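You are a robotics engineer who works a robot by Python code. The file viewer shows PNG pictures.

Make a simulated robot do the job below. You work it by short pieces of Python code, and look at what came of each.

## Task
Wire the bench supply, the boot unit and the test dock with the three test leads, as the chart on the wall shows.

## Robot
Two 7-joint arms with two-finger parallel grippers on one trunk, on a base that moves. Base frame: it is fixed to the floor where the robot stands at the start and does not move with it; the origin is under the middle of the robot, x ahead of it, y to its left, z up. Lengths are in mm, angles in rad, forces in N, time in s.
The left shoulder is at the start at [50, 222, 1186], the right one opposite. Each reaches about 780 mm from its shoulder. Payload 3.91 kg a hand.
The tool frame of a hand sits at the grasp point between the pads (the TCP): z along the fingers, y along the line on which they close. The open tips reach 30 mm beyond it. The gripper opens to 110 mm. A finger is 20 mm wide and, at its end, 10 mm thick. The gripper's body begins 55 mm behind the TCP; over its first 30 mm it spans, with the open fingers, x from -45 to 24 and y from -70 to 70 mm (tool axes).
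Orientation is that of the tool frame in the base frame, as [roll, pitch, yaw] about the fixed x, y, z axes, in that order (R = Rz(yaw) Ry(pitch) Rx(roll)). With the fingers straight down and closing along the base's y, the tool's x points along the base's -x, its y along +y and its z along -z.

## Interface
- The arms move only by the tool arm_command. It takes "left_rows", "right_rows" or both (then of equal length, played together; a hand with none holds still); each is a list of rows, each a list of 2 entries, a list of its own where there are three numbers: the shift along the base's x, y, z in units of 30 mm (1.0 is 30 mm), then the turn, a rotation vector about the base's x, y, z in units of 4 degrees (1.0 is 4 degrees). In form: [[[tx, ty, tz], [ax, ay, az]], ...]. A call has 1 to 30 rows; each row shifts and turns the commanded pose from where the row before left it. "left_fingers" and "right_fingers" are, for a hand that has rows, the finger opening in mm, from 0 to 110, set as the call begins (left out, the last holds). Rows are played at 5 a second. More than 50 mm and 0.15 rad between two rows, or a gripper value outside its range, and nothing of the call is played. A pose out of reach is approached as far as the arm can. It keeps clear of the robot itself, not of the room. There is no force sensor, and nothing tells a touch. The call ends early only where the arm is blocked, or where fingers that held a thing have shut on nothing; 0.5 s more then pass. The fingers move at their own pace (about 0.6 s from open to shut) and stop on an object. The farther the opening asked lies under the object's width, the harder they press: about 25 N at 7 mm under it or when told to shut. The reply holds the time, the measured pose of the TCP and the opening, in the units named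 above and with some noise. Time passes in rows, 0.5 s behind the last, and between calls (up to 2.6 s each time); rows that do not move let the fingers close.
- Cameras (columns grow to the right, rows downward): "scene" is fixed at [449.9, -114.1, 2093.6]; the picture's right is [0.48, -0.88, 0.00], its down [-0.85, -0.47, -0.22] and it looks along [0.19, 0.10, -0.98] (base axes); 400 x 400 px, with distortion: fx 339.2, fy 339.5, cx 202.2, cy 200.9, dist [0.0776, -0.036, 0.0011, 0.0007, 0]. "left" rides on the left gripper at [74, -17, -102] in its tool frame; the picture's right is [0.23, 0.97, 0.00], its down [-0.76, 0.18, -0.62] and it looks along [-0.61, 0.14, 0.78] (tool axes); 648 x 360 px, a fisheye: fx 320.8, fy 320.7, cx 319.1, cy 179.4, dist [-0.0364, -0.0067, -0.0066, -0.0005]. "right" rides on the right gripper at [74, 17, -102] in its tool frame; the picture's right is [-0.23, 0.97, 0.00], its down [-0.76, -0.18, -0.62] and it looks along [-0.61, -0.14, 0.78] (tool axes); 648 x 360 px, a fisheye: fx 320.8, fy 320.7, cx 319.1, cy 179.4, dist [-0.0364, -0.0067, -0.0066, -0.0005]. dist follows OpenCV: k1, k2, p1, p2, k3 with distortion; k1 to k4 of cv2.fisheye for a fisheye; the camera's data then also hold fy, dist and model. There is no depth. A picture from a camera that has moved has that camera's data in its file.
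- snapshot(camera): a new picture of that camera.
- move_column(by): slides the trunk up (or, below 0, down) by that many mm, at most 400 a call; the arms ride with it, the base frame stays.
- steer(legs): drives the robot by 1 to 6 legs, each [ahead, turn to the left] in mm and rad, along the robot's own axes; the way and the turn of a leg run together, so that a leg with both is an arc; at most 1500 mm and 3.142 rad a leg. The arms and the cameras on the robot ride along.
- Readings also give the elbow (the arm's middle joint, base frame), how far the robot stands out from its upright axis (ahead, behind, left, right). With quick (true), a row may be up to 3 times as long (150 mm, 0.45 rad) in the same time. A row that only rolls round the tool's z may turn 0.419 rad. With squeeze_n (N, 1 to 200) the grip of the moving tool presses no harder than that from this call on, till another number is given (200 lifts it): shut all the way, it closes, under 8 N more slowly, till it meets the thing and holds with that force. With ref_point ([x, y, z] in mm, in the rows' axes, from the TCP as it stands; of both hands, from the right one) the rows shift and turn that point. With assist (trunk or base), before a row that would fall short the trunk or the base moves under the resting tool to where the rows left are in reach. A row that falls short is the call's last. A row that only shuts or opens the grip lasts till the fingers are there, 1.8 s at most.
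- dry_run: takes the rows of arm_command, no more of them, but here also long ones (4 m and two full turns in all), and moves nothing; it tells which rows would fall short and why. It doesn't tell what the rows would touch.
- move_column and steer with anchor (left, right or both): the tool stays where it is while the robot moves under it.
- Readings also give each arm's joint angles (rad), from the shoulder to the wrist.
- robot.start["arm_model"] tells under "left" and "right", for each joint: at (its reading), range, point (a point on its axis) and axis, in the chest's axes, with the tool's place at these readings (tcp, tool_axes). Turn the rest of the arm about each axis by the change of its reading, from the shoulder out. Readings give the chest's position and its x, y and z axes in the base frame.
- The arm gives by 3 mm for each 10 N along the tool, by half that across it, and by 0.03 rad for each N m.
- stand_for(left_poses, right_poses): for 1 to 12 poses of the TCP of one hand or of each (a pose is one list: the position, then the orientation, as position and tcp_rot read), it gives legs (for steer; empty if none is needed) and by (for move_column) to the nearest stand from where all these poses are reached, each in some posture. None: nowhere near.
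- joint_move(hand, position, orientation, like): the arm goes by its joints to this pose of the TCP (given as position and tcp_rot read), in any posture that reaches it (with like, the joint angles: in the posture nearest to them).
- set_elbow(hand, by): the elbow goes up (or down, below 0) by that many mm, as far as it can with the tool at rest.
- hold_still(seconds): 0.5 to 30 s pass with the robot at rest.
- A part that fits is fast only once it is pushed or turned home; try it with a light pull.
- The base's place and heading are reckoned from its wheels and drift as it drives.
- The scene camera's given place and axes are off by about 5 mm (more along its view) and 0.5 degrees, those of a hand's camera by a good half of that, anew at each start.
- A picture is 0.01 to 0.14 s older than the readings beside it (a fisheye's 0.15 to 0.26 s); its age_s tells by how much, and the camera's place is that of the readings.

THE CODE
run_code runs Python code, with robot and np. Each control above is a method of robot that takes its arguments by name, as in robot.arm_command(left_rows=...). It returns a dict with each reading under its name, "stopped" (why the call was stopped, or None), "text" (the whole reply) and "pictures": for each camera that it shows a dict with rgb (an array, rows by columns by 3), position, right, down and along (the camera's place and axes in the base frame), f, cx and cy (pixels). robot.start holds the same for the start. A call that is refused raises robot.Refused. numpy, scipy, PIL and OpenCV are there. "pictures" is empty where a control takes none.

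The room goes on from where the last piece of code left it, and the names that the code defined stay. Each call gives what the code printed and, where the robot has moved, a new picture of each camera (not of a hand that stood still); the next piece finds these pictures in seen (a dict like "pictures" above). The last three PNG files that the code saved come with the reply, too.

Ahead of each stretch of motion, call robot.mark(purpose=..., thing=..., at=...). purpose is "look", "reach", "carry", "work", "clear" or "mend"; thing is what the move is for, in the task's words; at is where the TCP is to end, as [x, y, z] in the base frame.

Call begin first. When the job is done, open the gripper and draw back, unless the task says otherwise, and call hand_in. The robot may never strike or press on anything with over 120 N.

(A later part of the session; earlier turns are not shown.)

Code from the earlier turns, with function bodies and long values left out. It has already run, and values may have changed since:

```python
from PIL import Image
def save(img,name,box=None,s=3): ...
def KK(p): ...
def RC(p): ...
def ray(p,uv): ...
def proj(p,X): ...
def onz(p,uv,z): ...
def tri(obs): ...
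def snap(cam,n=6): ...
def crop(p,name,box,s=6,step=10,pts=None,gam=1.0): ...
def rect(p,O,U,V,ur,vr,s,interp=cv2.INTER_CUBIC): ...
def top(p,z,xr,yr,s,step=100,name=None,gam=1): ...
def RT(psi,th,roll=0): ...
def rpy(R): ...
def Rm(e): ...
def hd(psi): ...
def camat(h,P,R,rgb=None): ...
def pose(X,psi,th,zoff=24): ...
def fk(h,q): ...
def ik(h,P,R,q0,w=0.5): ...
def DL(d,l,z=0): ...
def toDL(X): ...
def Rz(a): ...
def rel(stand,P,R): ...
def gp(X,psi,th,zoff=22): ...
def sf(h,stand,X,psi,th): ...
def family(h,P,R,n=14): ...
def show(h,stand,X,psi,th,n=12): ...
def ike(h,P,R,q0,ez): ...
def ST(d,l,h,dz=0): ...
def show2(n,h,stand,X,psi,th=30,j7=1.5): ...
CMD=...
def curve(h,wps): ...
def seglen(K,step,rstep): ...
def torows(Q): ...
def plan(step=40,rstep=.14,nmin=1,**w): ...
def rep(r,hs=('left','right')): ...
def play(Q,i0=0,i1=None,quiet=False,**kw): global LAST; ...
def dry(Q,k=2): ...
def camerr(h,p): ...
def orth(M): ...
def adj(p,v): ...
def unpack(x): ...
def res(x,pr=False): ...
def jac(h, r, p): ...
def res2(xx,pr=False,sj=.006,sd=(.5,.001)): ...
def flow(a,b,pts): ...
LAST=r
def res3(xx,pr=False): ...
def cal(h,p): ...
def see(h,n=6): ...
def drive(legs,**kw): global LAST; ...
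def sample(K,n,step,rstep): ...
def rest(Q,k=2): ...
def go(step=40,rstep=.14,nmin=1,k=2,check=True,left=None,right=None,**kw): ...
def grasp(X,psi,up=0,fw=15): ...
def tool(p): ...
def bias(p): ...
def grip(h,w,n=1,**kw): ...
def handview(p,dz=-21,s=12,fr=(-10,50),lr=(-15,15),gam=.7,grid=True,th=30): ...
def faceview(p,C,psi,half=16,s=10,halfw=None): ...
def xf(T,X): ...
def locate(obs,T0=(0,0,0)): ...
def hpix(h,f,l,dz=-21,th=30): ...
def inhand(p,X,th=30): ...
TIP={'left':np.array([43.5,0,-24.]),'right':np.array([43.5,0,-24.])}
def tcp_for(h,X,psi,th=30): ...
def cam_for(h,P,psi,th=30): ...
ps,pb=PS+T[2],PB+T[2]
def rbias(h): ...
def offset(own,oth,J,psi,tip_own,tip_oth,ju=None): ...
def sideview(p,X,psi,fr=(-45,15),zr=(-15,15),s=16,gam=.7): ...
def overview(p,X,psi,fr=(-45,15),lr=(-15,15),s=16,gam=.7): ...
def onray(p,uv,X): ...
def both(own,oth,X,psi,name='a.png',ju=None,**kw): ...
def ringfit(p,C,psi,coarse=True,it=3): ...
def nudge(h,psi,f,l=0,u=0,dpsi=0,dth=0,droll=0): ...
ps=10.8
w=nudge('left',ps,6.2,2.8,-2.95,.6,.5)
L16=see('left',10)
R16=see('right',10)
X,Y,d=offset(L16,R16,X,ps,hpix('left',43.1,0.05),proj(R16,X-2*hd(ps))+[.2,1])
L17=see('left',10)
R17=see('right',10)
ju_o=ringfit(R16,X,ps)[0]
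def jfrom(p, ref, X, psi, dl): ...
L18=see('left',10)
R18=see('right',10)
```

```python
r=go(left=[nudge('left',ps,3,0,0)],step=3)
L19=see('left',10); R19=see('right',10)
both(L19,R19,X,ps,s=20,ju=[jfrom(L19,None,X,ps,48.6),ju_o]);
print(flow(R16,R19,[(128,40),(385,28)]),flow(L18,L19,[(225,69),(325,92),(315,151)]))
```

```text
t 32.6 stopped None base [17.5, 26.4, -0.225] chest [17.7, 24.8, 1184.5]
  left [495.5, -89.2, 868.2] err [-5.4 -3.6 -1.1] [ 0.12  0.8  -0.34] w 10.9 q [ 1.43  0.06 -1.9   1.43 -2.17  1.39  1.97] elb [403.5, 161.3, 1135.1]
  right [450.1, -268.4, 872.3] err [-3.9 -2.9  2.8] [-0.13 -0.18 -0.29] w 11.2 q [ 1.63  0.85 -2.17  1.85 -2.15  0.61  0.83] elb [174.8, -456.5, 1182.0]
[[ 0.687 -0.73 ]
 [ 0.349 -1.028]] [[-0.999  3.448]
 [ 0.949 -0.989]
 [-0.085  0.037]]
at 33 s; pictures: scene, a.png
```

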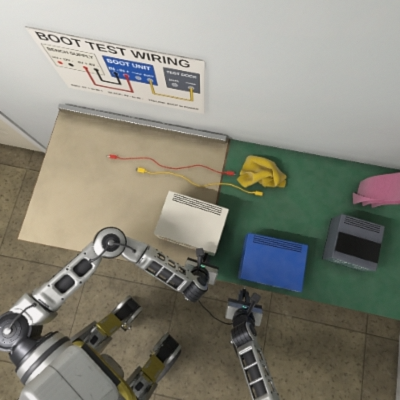

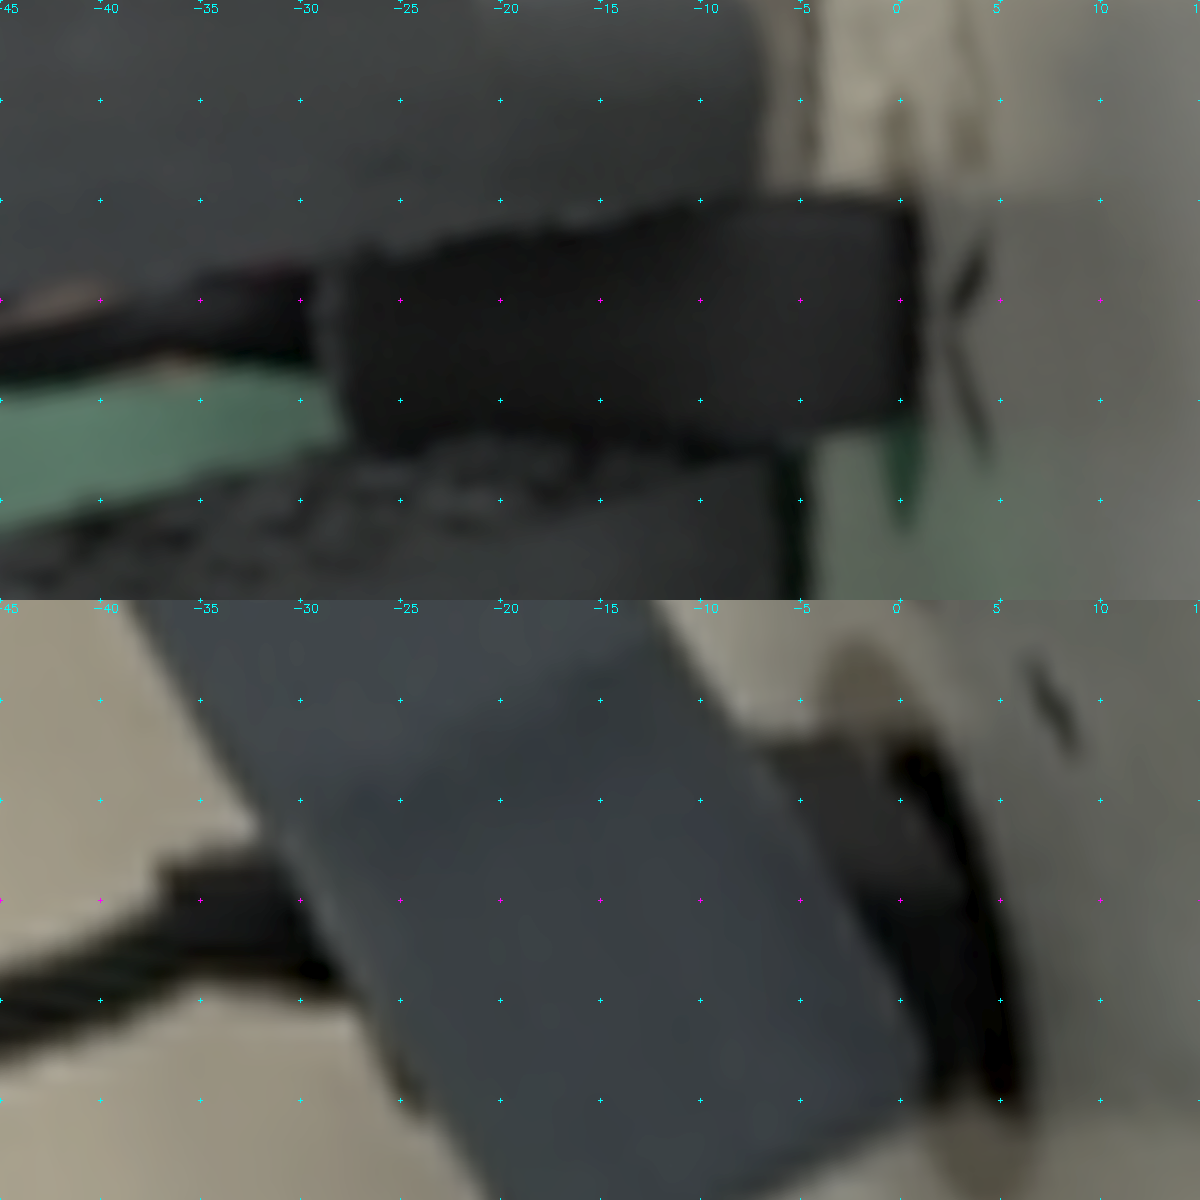

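```python
r=go(left=[nudge('left',ps,1.5,0,0)],step=3,k=1)
L20=see('left',10); R20=see('right',10)
r=go(left=[nudge('left',ps,-10.5,0,0)],step=4,k=1)
L21=see('left',10); R21=see('right',10)
def gapof(p,X,psi,dl):
    # forward distance from TCP to the panel, by a neighbouring ring
    uv,_=ringfit(p,X+dl*hd(psi+90),psi); P,R=tool(p); N=onz(p,uv,(P+R@RT(0,30).T@TIP[p['h']])[2]); return inhand(p,N-dl*hd(psi+90))
for p in(L16,L17,L18,L19,L20,L21): print(gapof(p,X,ps,48.6))
Image.fromarray(np.hstack([both(a,b,X,ps,name=None,s=14,fr=(-25,10),ju=[jfrom(a,None,X,ps,48.6),ju_o]) for a,b in((L19,R19),(L20,R20),(L21,R21))])).save('a.png')
print(flow(R16,R21,[(128,40),(385,28)]))
```

```text
t 33.1 stopped None base [17.5, 26.4, -0.225] chest [16.6, 24.9, 1184.5]
  left [495.6, -89.2, 868.3] err [-6.8 -3.9 -1. ] [ 0.08  1.03 -0.51] w 10.9 q [ 1.43  0.06 -1.9   1.43 -2.17  1.39  1.97] elb [403.9, 163.4, 1137.5]
  right [449.8, -268.4, 872.4] err [-4.2 -2.9  2.9] [-0.13 -0.18 -0.29] w 11.2 q [ 1.63  0.85 -2.17  1.85 -2.15  0.61  0.83] elb [174.8, -456.5, 1182.0]
t 34.2 stopped None base [17.7, 26.4, -0.223] chest [20.9, 24.3, 1184.8]
  left [495.2, -89.2, 867.8] err [ 3.1 -1.9 -1.5] [ 0.    0.14 -0.31] w 10.9 q [ 1.43  0.06 -1.91  1.44 -2.19  1.4   1.99] elb [404.4, 162.1, 1133.1]
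  right [452.0, -269.3, 870.9] err [-2.  -3.8  1.4] [-0.16 -0.07 -0.29] w 11.2 q [ 1.63  0.85 -2.17  1.85 -2.14  0.61  0.83] elb [174.8, -456.5, 1182.0]
[ 45.62   -1.423 -24.013]
[ 39.774  -0.634 -23.993]
[ 31.313  -0.488 -24.05 ]
[ 29.481  -0.486 -24.107]
[ 29.581  -0.517 -24.115]
[ 29.522  -0.561 -23.901]
[[-0.202  0.501]
 [ 0.324  0.702]]
at 34 s; pictures: scene, a.png
```

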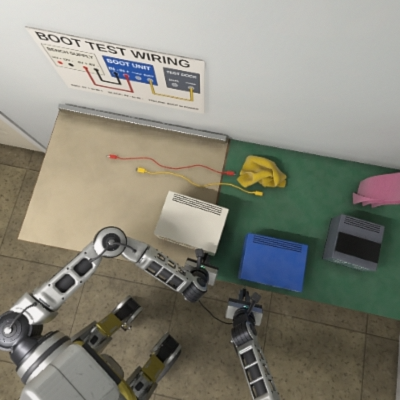

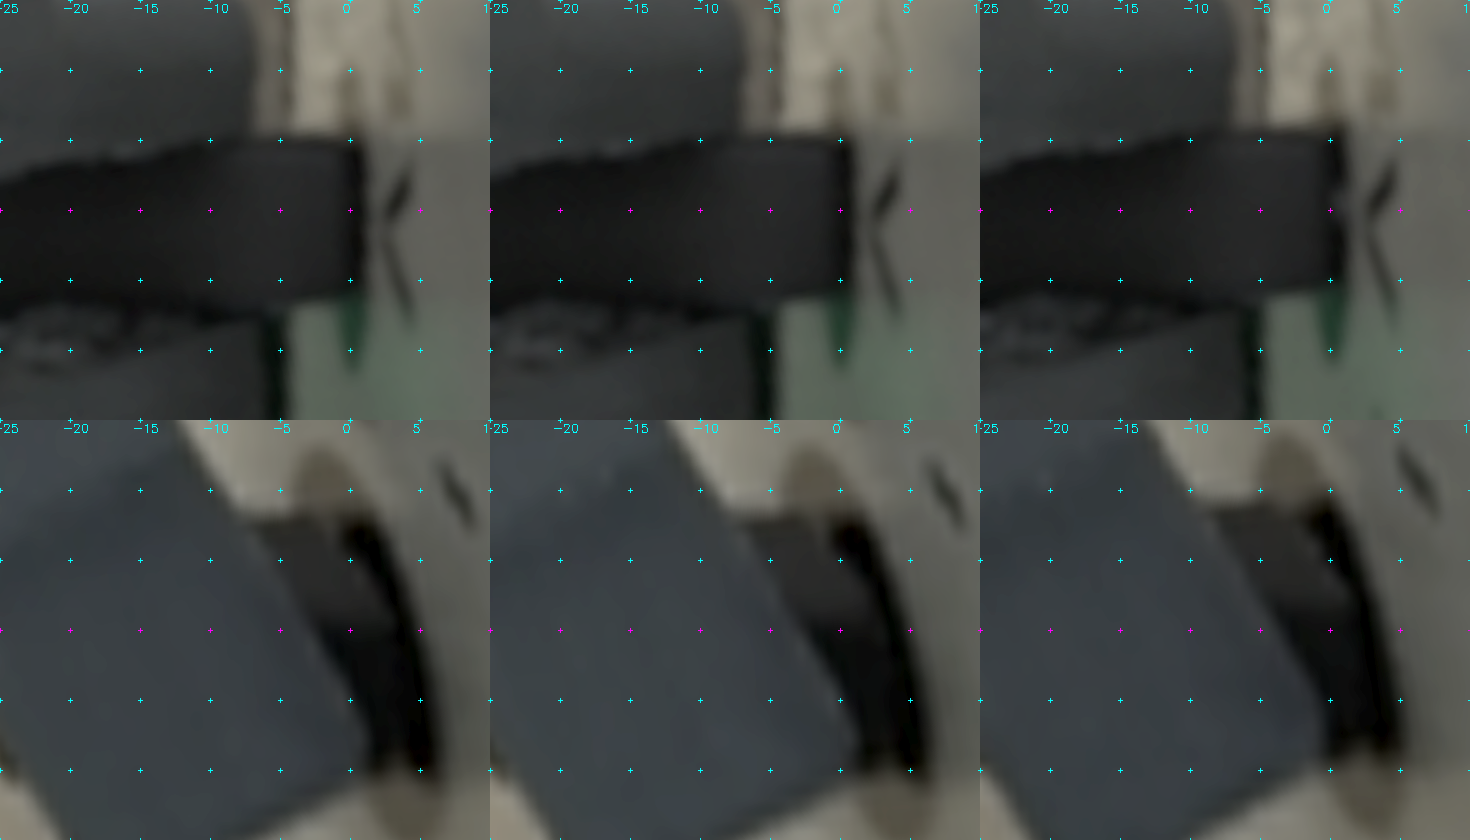

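```python
ZJ=843.5
def own_offset(p,J,psi,z):
    uv,_=ringfit(p,J,psi); N=onz(p,uv,z); P,R=tool(p); Y=P+R@RT(0,30).T@TIP[p['h']]; return N,Rz(-psi)@(N-Y)
J2b=onz(R21,(293.5,47.5),ZJ); pts=np.array([onz(R21,ringfit(R21,J2b+l*hd(pb-90),pb)[0],ZJ) for l in(0,45.5,98,150)]); print(pts,np.linalg.norm(np.diff(pts,axis=0),axis=1)); v=pts[3]-pts[0]; pb=np.degrees(np.arctan2(v[1],v[0]))+90; print(pb,bias(R21))
TIP['right']=np.array([43.6,-.2,-25])
J2,d=own_offset(R21,J2b,pb,ZJ); print(J2,d)
PL=CMD['left']['P']-125*hd(ps)+[0,-15,17]
print(proj(cam_for('left',PL,ps),J2))
robot.mark(purpose='clear',thing='black test lead in 4V-',at=list(PL))
r=grip('left',28,quiet=True)
w=nudge('right',pb,d[0]-6,d[1],d[2],pb+.3+.3-CMD['right']['a'][0])
robot.mark(purpose='carry',thing='black test lead to IN-',at=list(w[0]))
r=go(left=[(CMD['left']['P']-22*hd(ps)+[0,0,16],ps,30),(PL,ps,30)],right=[w],step=30)
L22=see('left',10); R22=see('right',10)
ju=[ringfit(p,J2,pb)[0] for p in(R22,L22)]; X,e=tri(list(zip((R22,L22),ju))); print(X,e)
both(R22,L22,X,pb,s=20,ju=ju);
```

```text
[[ 507.447 -251.5    843.5  ]
 [ 520.977 -296.214  843.5  ]
 [ 536.868 -348.697  843.5  ]
 [ 552.474 -400.266  843.5  ]] [46.717 54.836 53.878]
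16.83951964362508 (array([-3.472, -3.243,  3.222]), array([-0.13 , -0.161, -0.388]))
[ 507.437 -251.49   843.5  ] [15.842  0.679 -4.279]
[541.404  46.651]
t 36.5 stopped None base [17.5, 26.4, -0.225] chest [19.9, 25.1, 1185.0]
  left [369.4, -127.1, 885.4] err [ 0.1 -1.4 -0.9] [-0.19  0.06 -0.42] w 27.9 q [ 1.41 -0.13 -1.89  1.64 -2.16  1.62  2.28] elb [384.8, 112.3, 1135.3]
  right [460.0, -267.6, 865.3] err [-3.4 -5.1  0.1] [-0.22 -0.21 -0.58] w 11.2 q [ 1.61  0.82 -2.16  1.8  -2.13  0.59  0.81] elb [181.6, -454.6, 1182.1]
[ 508.731 -252.137  843.052] [-0.029 -0.062 -0.018  0.111]
at 37 s; pictures: scene, right, left, a.png
```

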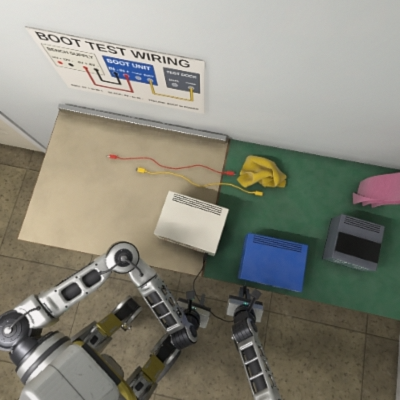

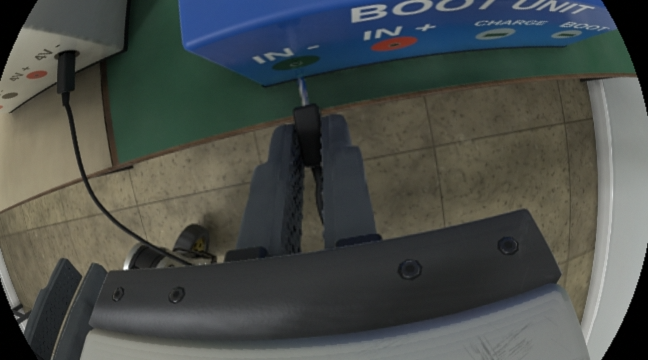

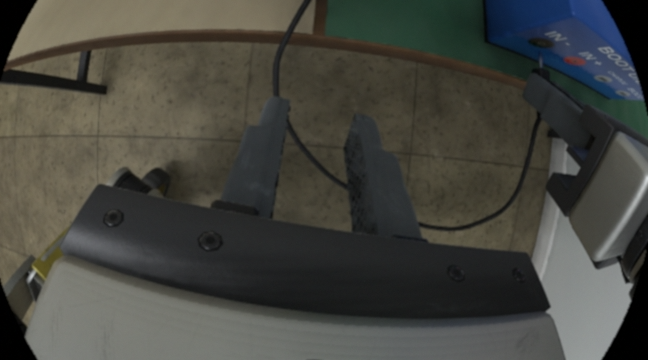

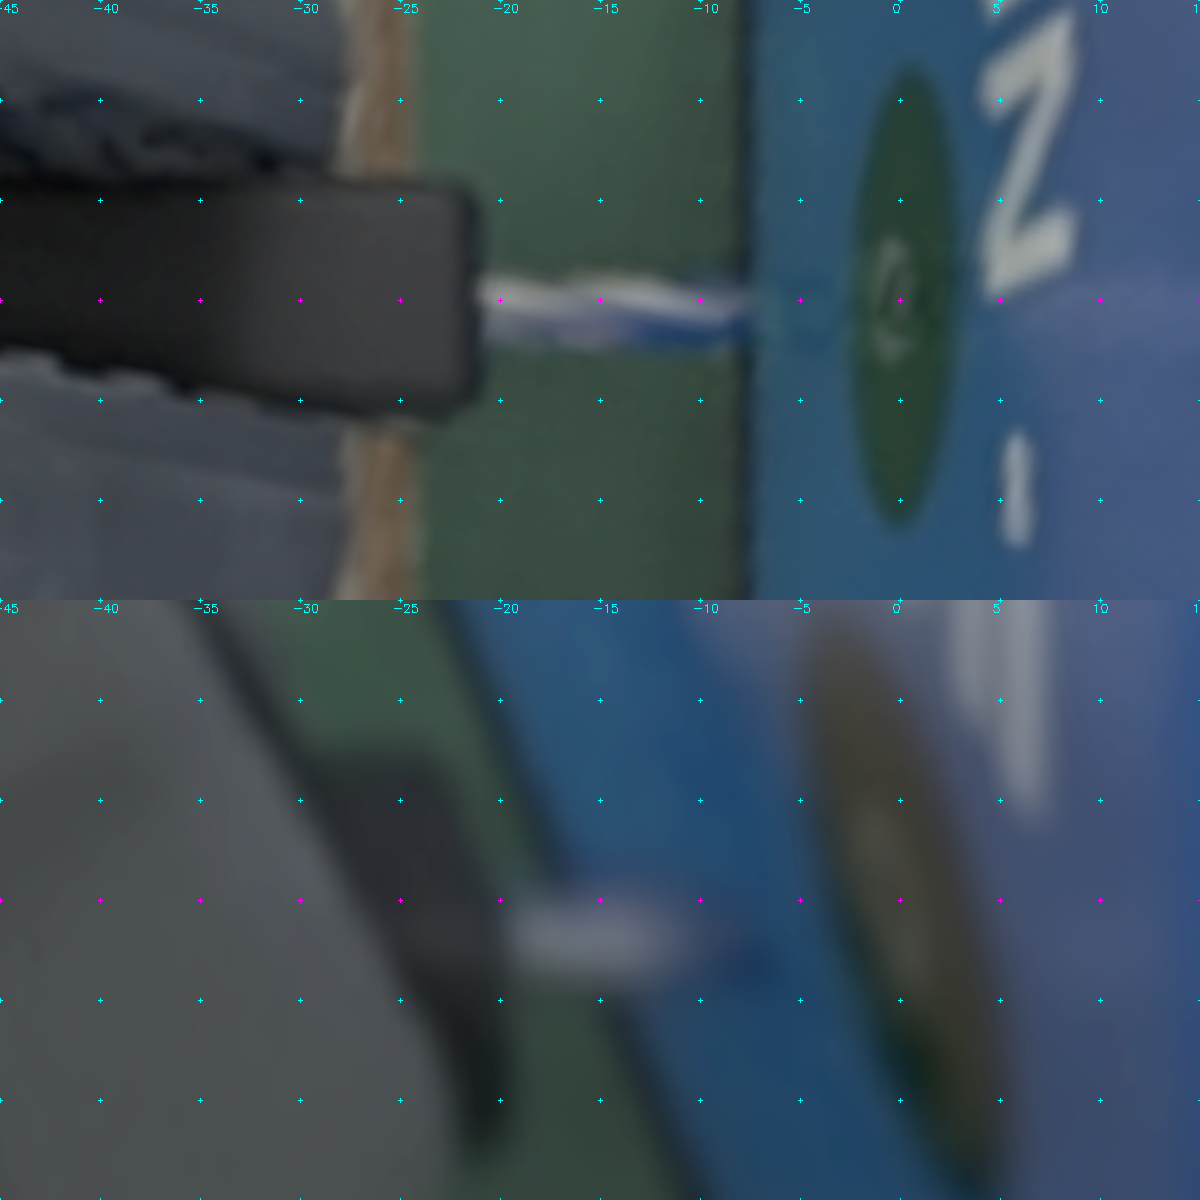

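```python
w=nudge('right',pb,4.8,.55,2.9)
robot.mark(purpose='work',thing='black test lead into IN-',at=list(w[0]+16*hd(pb)))
r=go(right=[w],nmin=2)
L23=see('left',10); R23=see('right',10)
ju=[ringfit(p,X,pb)[0] for p in(R23,L23)]; X,e=tri(list(zip((R23,L23),ju))); print(X,e)
both(R23,L23,X,pb,s=20,ju=ju);
```

```text
t 37.4 stopped None base [17.5, 26.4, -0.225] chest [19.8, 25.1, 1185.0]
  left [369.8, -127.1, 885.5] err [ 0.5 -1.4 -0.8] [-0.19  0.06 -0.42] w 27.9 q [ 1.42 -0.13 -1.89  1.64 -2.16  1.62  2.28] elb [389.0, 113.1, 1133.3]
  right [464.7, -263.3, 867.8] err [-3.1 -2.7 -0.3] [-0.22 -0.21 -0.58] w 11.2 q [ 1.62  0.8  -2.16  1.8  -2.11  0.6   0.8 ] elb [186.0, -448.2, 1185.1]
[ 507.877 -252.222  842.634] [-0.287 -0.583 -0.131  1.042]
at 37 s; pictures: scene, right, a.png
```

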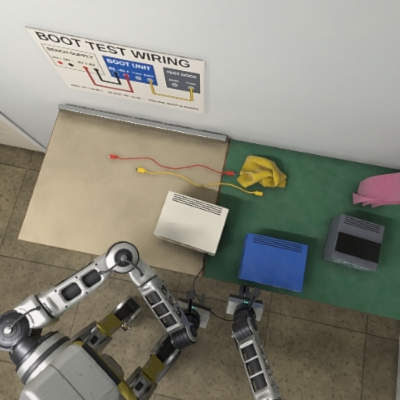

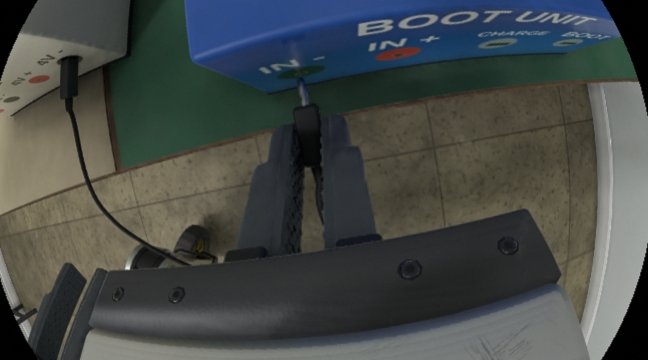

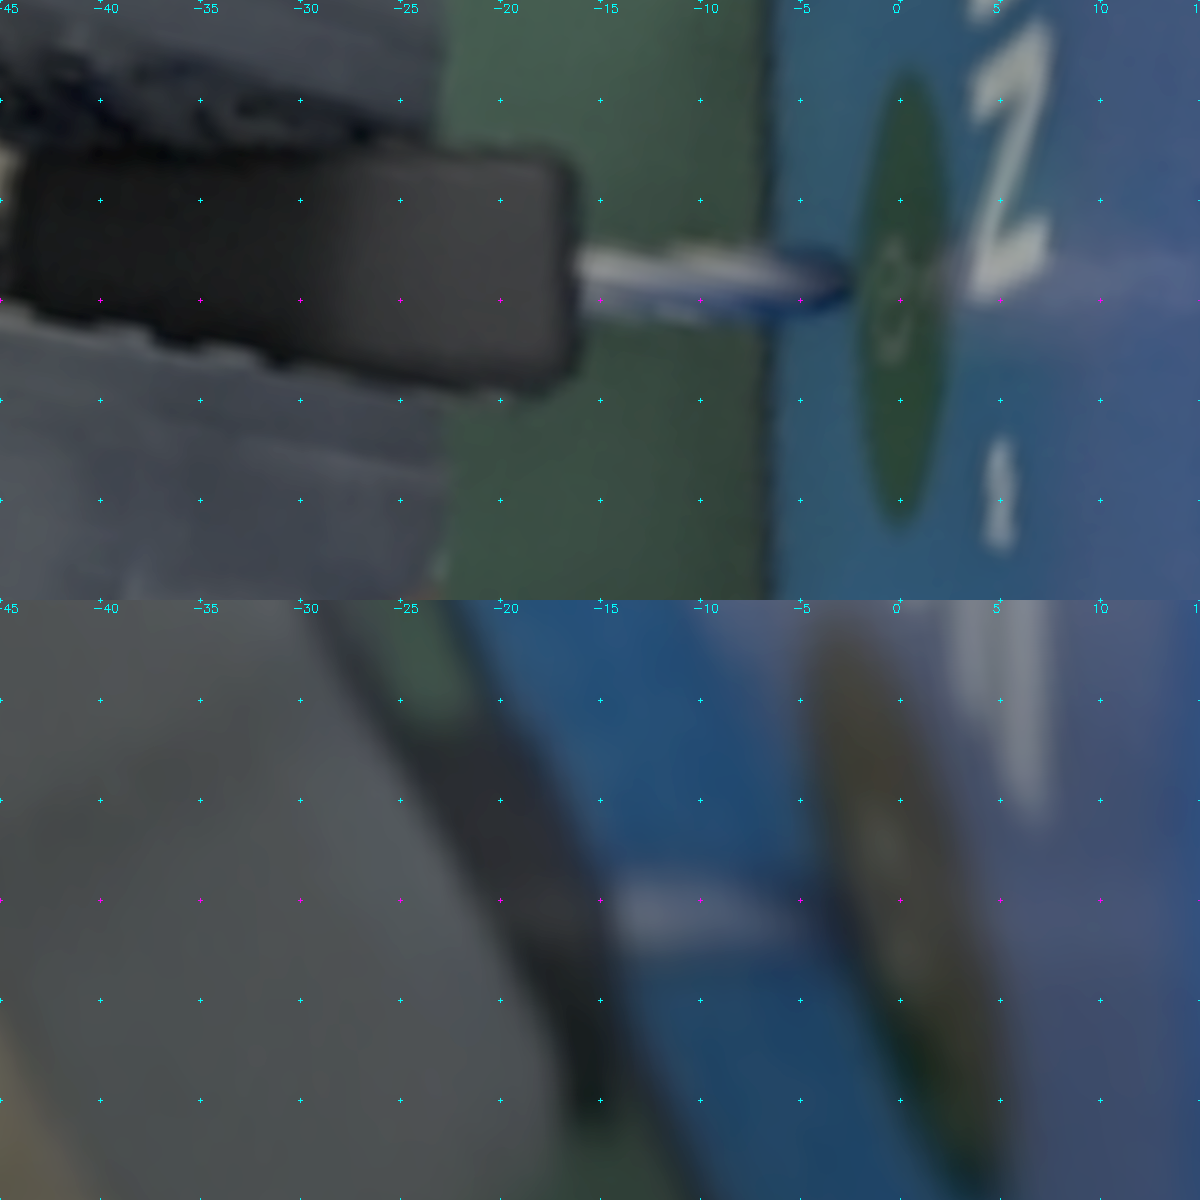

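```python
r=go(right=[nudge('right',pb,1,-.7,.4),nudge('right',pb,9,-.7,.4)],step=4)
L24=see('left',10); R24=see('right',10); ju_o=ju[1]
for p in(R23,R24): print(gapof(p,X,pb,-46.7))
both(R24,L24,X,pb,s=20,ju=[jfrom(R24,None,X,pb,-46.7),ju_o]); print(flow(L23,L24,[(573,60),(320,32),(487,40)]))
```

```text
t 38.7 stopped None base [17.5, 26.4, -0.225] chest [19.6, 24.8, 1186.9]
  left [369.4, -127.1, 885.5] err [ 0.1 -1.4 -0.8] [-0.19  0.06 -0.53] w 27.9 q [ 1.41 -0.13 -1.89  1.64 -2.16  1.62  2.28] elb [385.9, 109.8, 1133.3]
  right [469.8, -263.7, 868.6] err [-6.8 -5.   0.1] [-0.27  0.25 -0.53] w 11.2 q [ 1.64  0.77 -2.18  1.76 -2.07  0.58  0.78] elb [194.8, -442.0, 1189.4]
[ 45.543  -0.499 -25.006]
[ 38.743   0.403 -25.018]
[[ 0.255 -0.324]
 [ 0.103  0.112]
 [ 0.172 -0.324]]
at 39 s; pictures: scene, right, a.png
```

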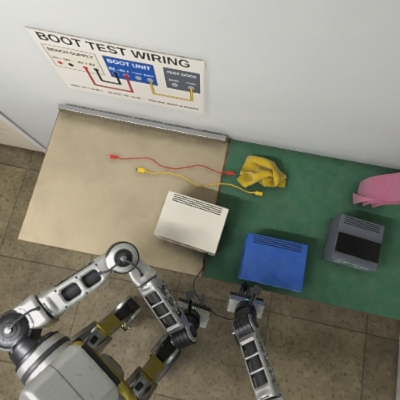

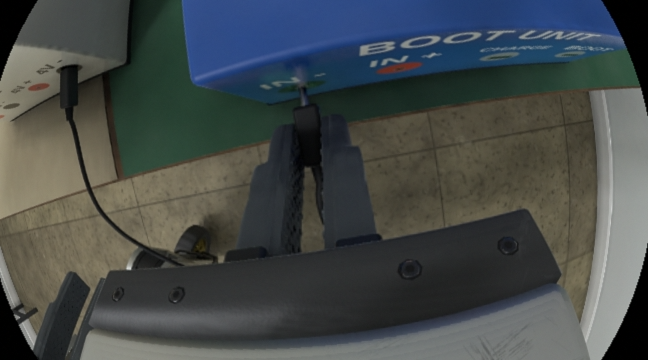

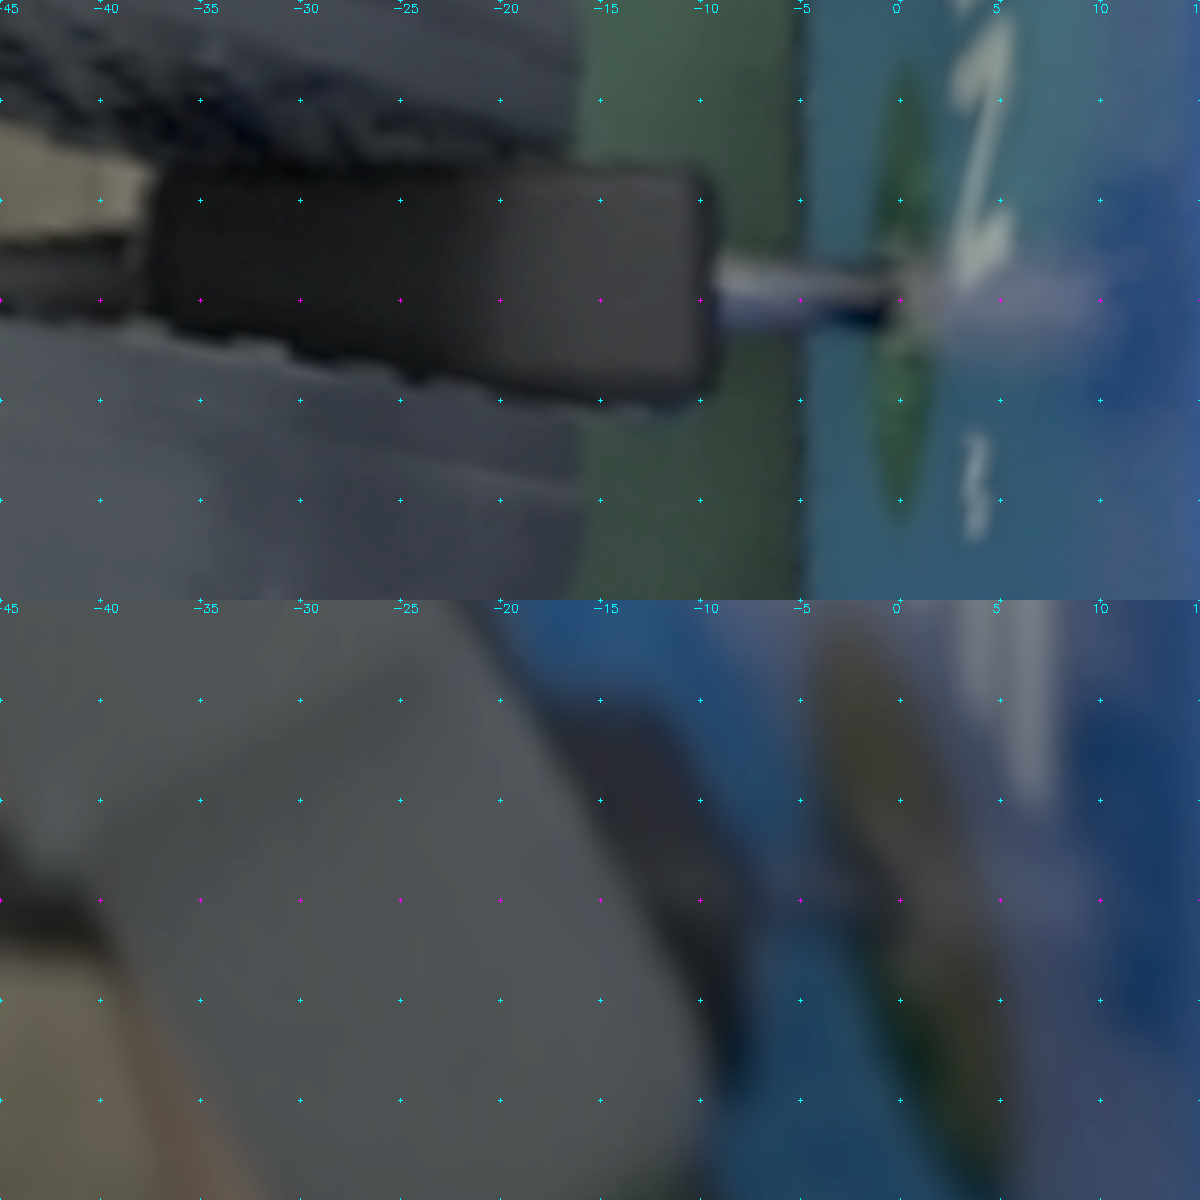

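```python
r=go(right=[nudge('right',pb,15,0,0)],step=4)
L25=see('left',10); R25=see('right',10)
print(gapof(R25,X,pb,-46.7))
both(R25,L25,X,pb,s=20,ju=[jfrom(R25,None,X,pb,-46.7),ju_o]); print(flow(L23,L25,[(573,60),(320,32),(487,40)]))
```

```text
t 40.2 stopped None base [17.5, 26.4, -0.225] chest [16.0, 24.6, 1186.1]
  left [369.4, -127.5, 885.3] err [ 0.1 -1.8 -1. ] [-0.27 -0.07 -0.65] w 27.9 q [ 1.41 -0.13 -1.89  1.64 -2.16  1.62  2.28] elb [382.2, 109.6, 1136.2]
  right [480.7, -261.2, 868.7] err [-10.3  -6.9   0.2] [-0.37  0.58 -0.7 ] w 11.2 q [ 1.63  0.74 -2.17  1.72 -2.02  0.58  0.75] elb [202.4, -437.0, 1188.0]
[ 29.521   0.235 -25.138]
[[17.917 -6.71 ]
 [ 0.15  -1.125]
 [-0.551 -1.013]]
at 40 s; pictures: scene, right, a.png
```

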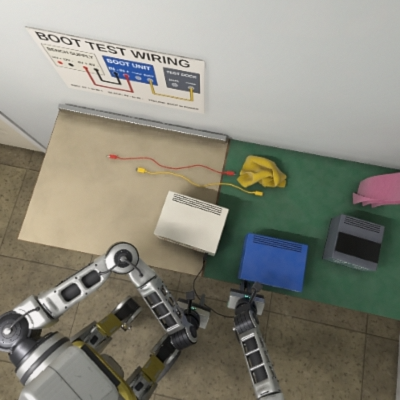

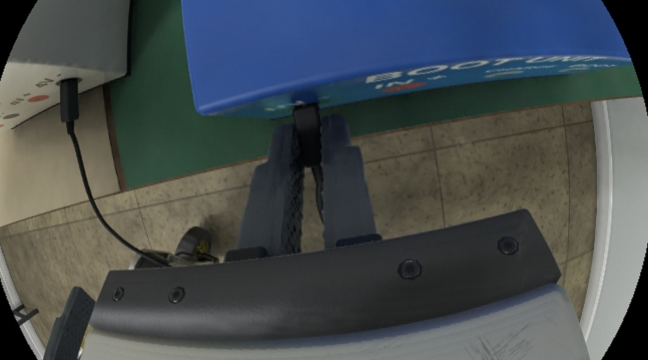

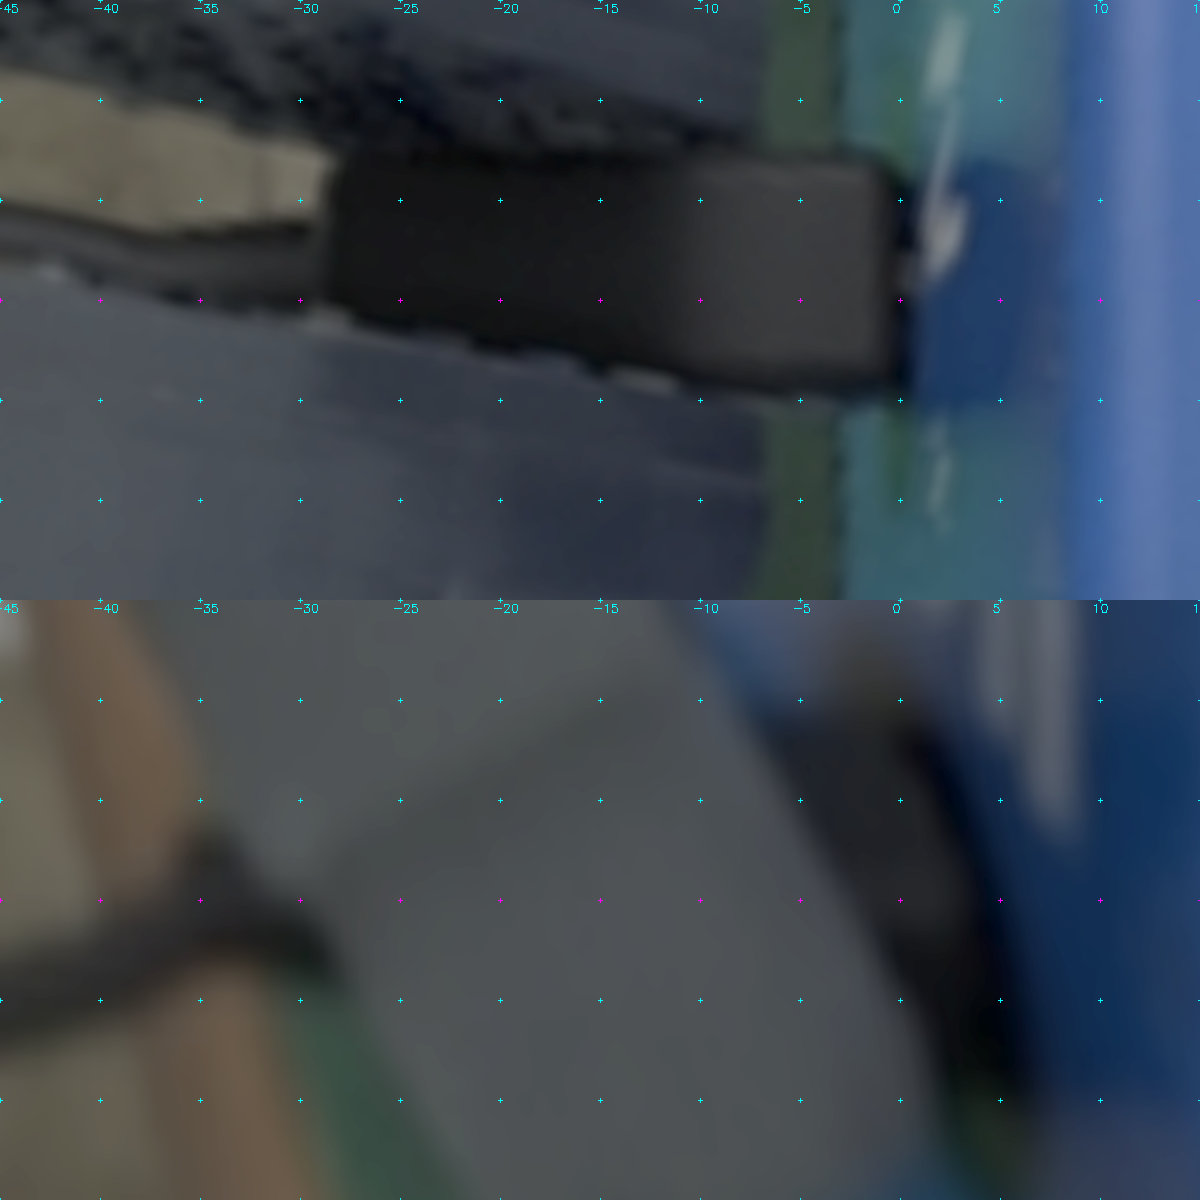

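```python
r=go(right=[nudge('right',pb,1.2,0,0)],step=3,k=1)
R26=see('right',10)
r=go(right=[nudge('right',pb,-10.1,0,0)],step=4,k=1)
L27=see('left',10); R27=see('right',10)
for p in(R25,R26,R27): print(gapof(p,X,pb,-46.7))
both(R27,L27,X,pb,s=20,ju=[jfrom(R27,None,X,pb,-46.7),ju_o]); print(flow(L23,L27,[(320,32),(487,40)]))
```

```text
t 40.7 stopped None base [17.5, 26.5, -0.225] chest [16.2, 24.7, 1186.0]
  left [369.6, -127.3, 885.3] err [ 0.3 -1.6 -1. ] [-0.27 -0.07 -0.59] w 27.9 q [ 1.41 -0.13 -1.89  1.64 -2.16  1.62  2.28] elb [386.3, 112.3, 1136.6]
  right [481.1, -259.8, 868.2] err [-11.   -5.8  -0.3] [-0.36  0.89 -0.58] w 11.2 q [ 1.63  0.73 -2.17  1.71 -2.01  0.58  0.75] elb [203.7, -439.4, 1187.4]
t 41.8 stopped None base [17.7, 26.5, -0.223] chest [20.9, 24.7, 1185.9]
  left [370.9, -126.7, 885.8] err [ 1.6 -1.  -0.5] [-0.34  0.03 -0.5 ] w 27.9 q [ 1.41 -0.13 -1.89  1.64 -2.16  1.62  2.28] elb [386.2, 112.4, 1133.9]
  right [480.7, -260.0, 867.7] err [-1.7 -3.1 -0.8] [-0.17  0.1  -0.38] w 11.0 q [ 1.62  0.75 -2.17  1.73 -2.05  0.58  0.77] elb [197.2, -442.9, 1186.8]
[ 29.521   0.235 -25.138]
[ 29.379   0.51  -25.207]
[ 28.99   -0.058 -25.019]
[[ 0.121  0.472]
 [-0.626 -1.357]]
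at 42 s; pictures: scene, a.png
```

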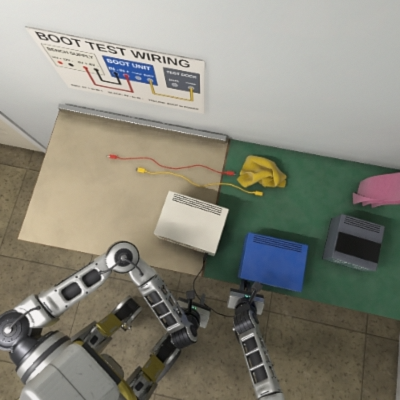

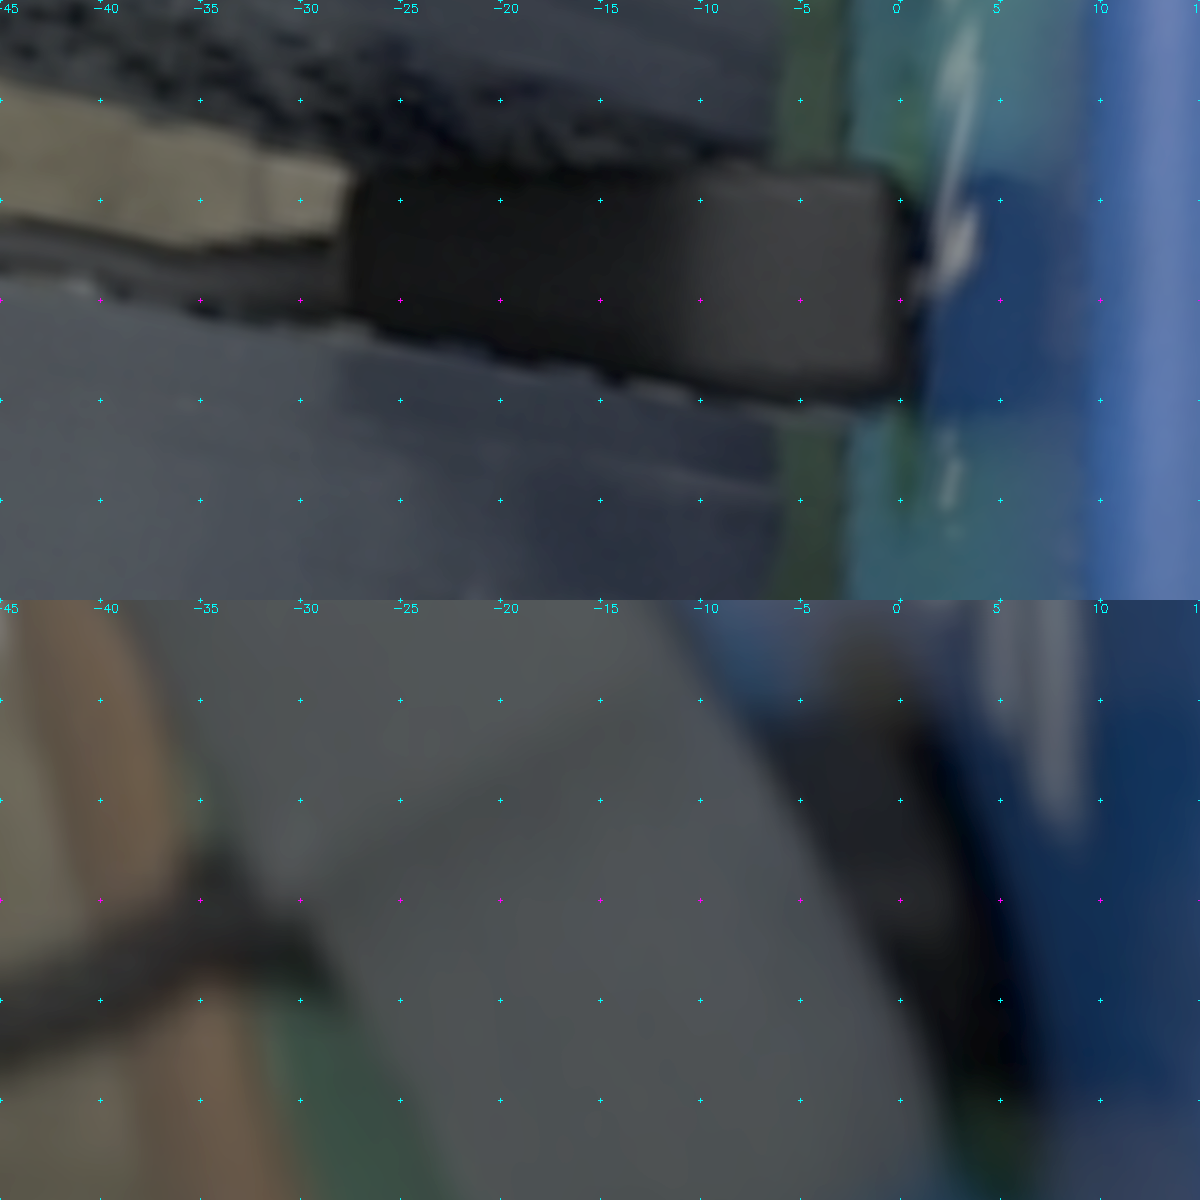

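```python
def frombase(P,psi):
    b=LAST['robot x, y, heading']; a=np.degrees(b[2]); return Rz(a)@np.array(P,float)+[b[0],b[1],0],psi+a
robot.mark(purpose='clear',thing='black test lead in IN-',at=list(CMD['right']['P']-20*hd(pb)+[0,0,30]))
r=grip('right',28,quiet=True)
pl,al=frombase((544,212,1005),90); pr,ar=frombase((559,-229,1005),-88)
robot.mark(purpose='reach',thing='red test lead',at=[680,415,832])
r=go(right=[(CMD['right']['P']-20*hd(pb)+[0,0,30],pb,30),((470,-280,965),pb-25,30),(pr,ar,30)],left=[((410,-70,985),30,30),(pl,al,30)],k=0)
R28=see('right'); L28=see('left'); sc28=see('scene')
r=drive([[221,0.555]])
L29=see('left'); R29=see('right')
Image.fromarray(np.hstack([top(L29,809,(620,740),(370,490),6,step=20),top(R29,809,(780,900),(-80,40),6,step=20)])).save('a.png')
Image.fromarray(np.hstack([crop(sc28,None,(170,230,290,350),6),crop(R28,None,(280,0,640,360),2,step=40)])).save('b.png')
```

```text
t 46.3 stopped None base [17.5, 26.4, -0.225] chest [19.3, 24.8, 1183.8]
  left [596.2, 110.3, 1004.3] err [ 1.1 -1.4 -0.7] [-0.03  0.04 -0.54] w 27.9 q [ 1.72  0.36 -1.88  1.21 -1.71  1.76  2.37] elb [415.3, 254.0, 1220.4]
  right [509.0, -326.3, 1004.5] err [-2.3 -4.8 -0.5] [ 0.11  0.11 -0.48] w 28.0 q [ 1.76  0.36 -1.97  1.17 -1.67  1.69  2.3 ] elb [270.3, -354.2, 1229.4]
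t 48.5 stopped None base [240.6, 39.0, 0.327] chest [235.9, 36.3, 1184.8]
  left [683.4, 413.1, 1003.4] err [-4.3 -1.4 -1.6] [-0.06 -0.1  -0.15] w 27.9 q [ 1.72  0.36 -1.88  1.21 -1.71  1.76  2.37] elb [453.1, 433.0, 1219.0]
  right [836.5, -4.3, 1005.9] err [-7.  -6.   0.9] [-0.12  0.09 -0.42] w 28.0 q [ 1.76  0.37 -1.97  1.17 -1.67  1.7   2.3 ] elb [649.7, -150.1, 1229.6]
at 48 s; pictures: scene, right, left, a.png, b.png
```

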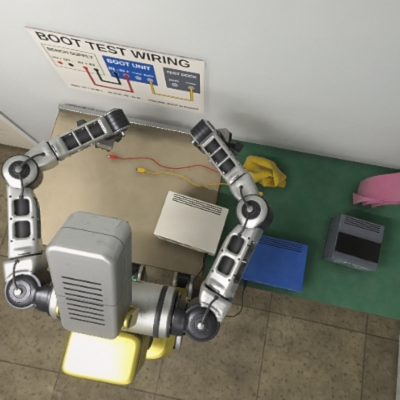

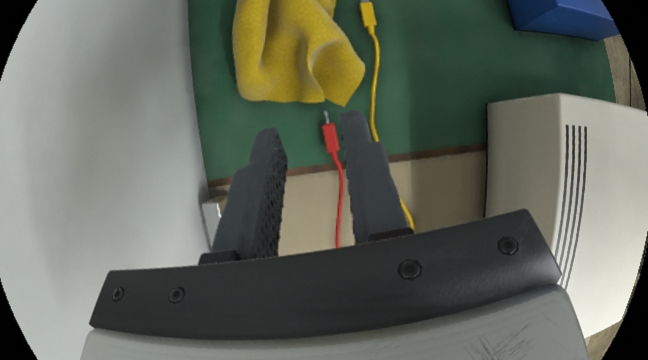

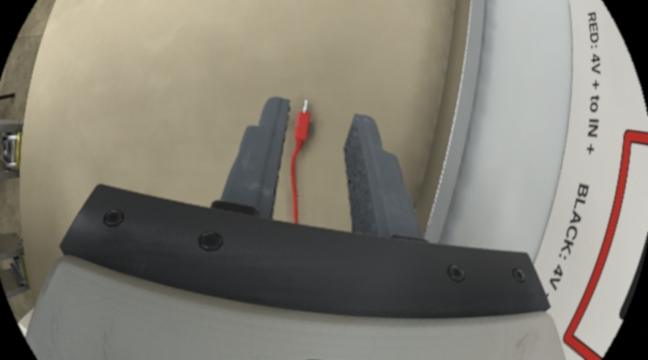

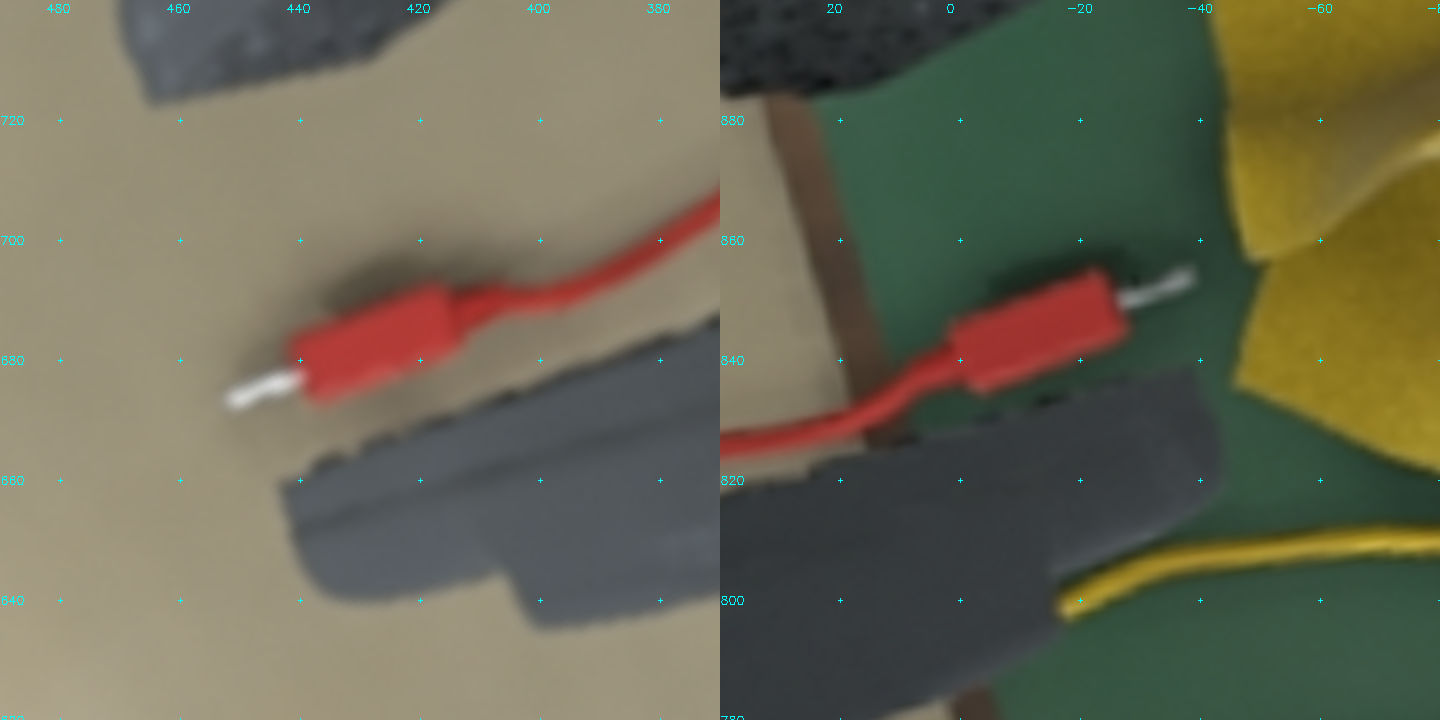

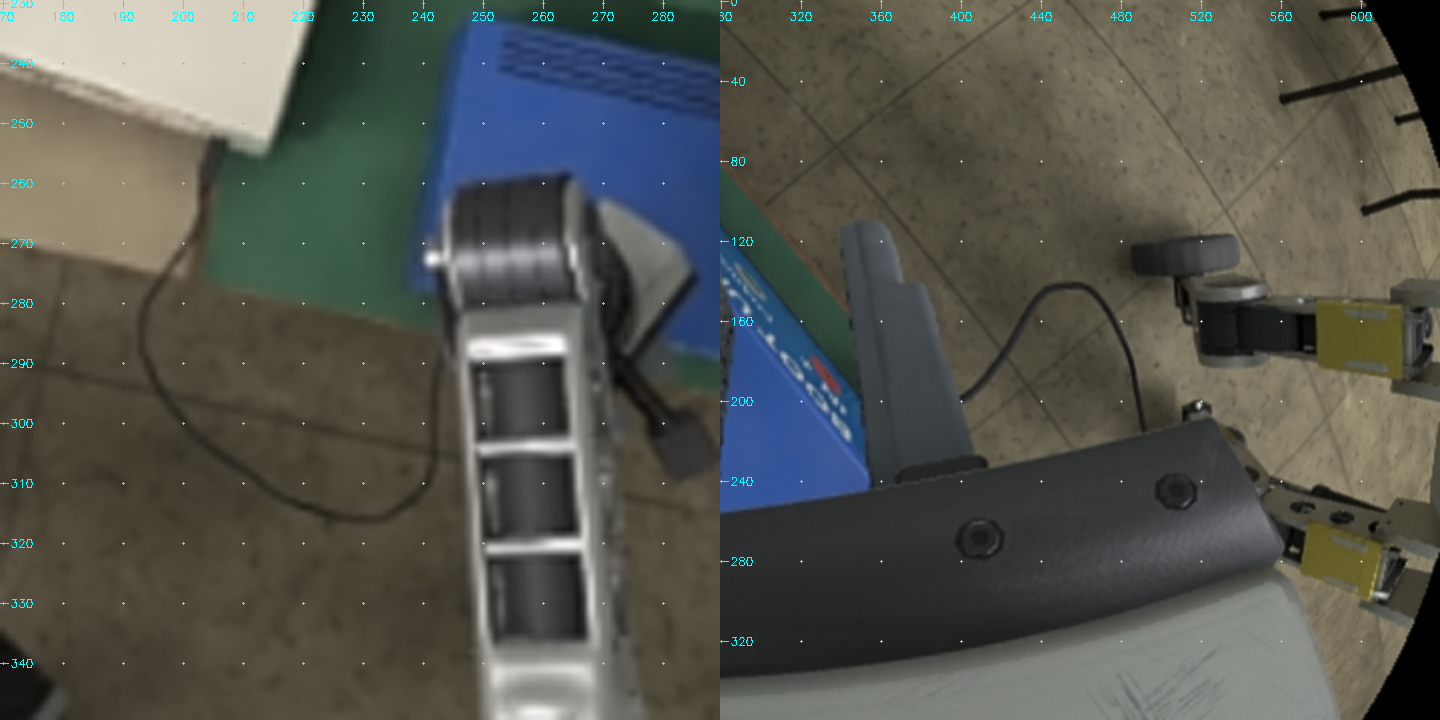

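```python
def mb(p): return (bias(p)[0]+rbias(p['h']))/2*[1,1,0]+rbias(p['h'])*[0,0,1]
PL=grasp((682.7,427),111.5,25)-mb(L29); PR=grasp((844.8,-13.2),-69.6,25)-mb(R29)
robot.mark(purpose='reach',thing='red test lead, both plugs',at=list(PL-[0,0,25]))
r=go(left=[(PL,111.6,30)],right=[(PR,-69.2,30)],k=1)
L30=see('left'); R30=see('right')
Image.fromarray(np.hstack([handview(L30,813-LAST['left_position'][2]),handview(R30,813-LAST['right_position'][2])])).save('a.png')
```

```text
t 50.0 stopped None base [241.0, 39.1, 0.327] chest [236.2, 36.2, 1184.8]
  left [690.8, 412.4, 857.5] err [-1.  -2.5 -1.9] [ 0.13  0.19 -0.03] w 27.9 q [ 1.43  0.23 -1.95  0.94 -1.81  1.54  2.41] elb [471.9, 404.3, 1139.6]
  right [839.0, 0.8, 858.4] err [-7.4 -6.2  1.5] [-0.12  0.09 -0.49] w 28.0 q [ 1.46  0.25 -2.03  0.95 -1.78  1.47  2.33] elb [648.0, -119.6, 1143.0]
at 50 s; pictures: scene, right, left, a.png
```

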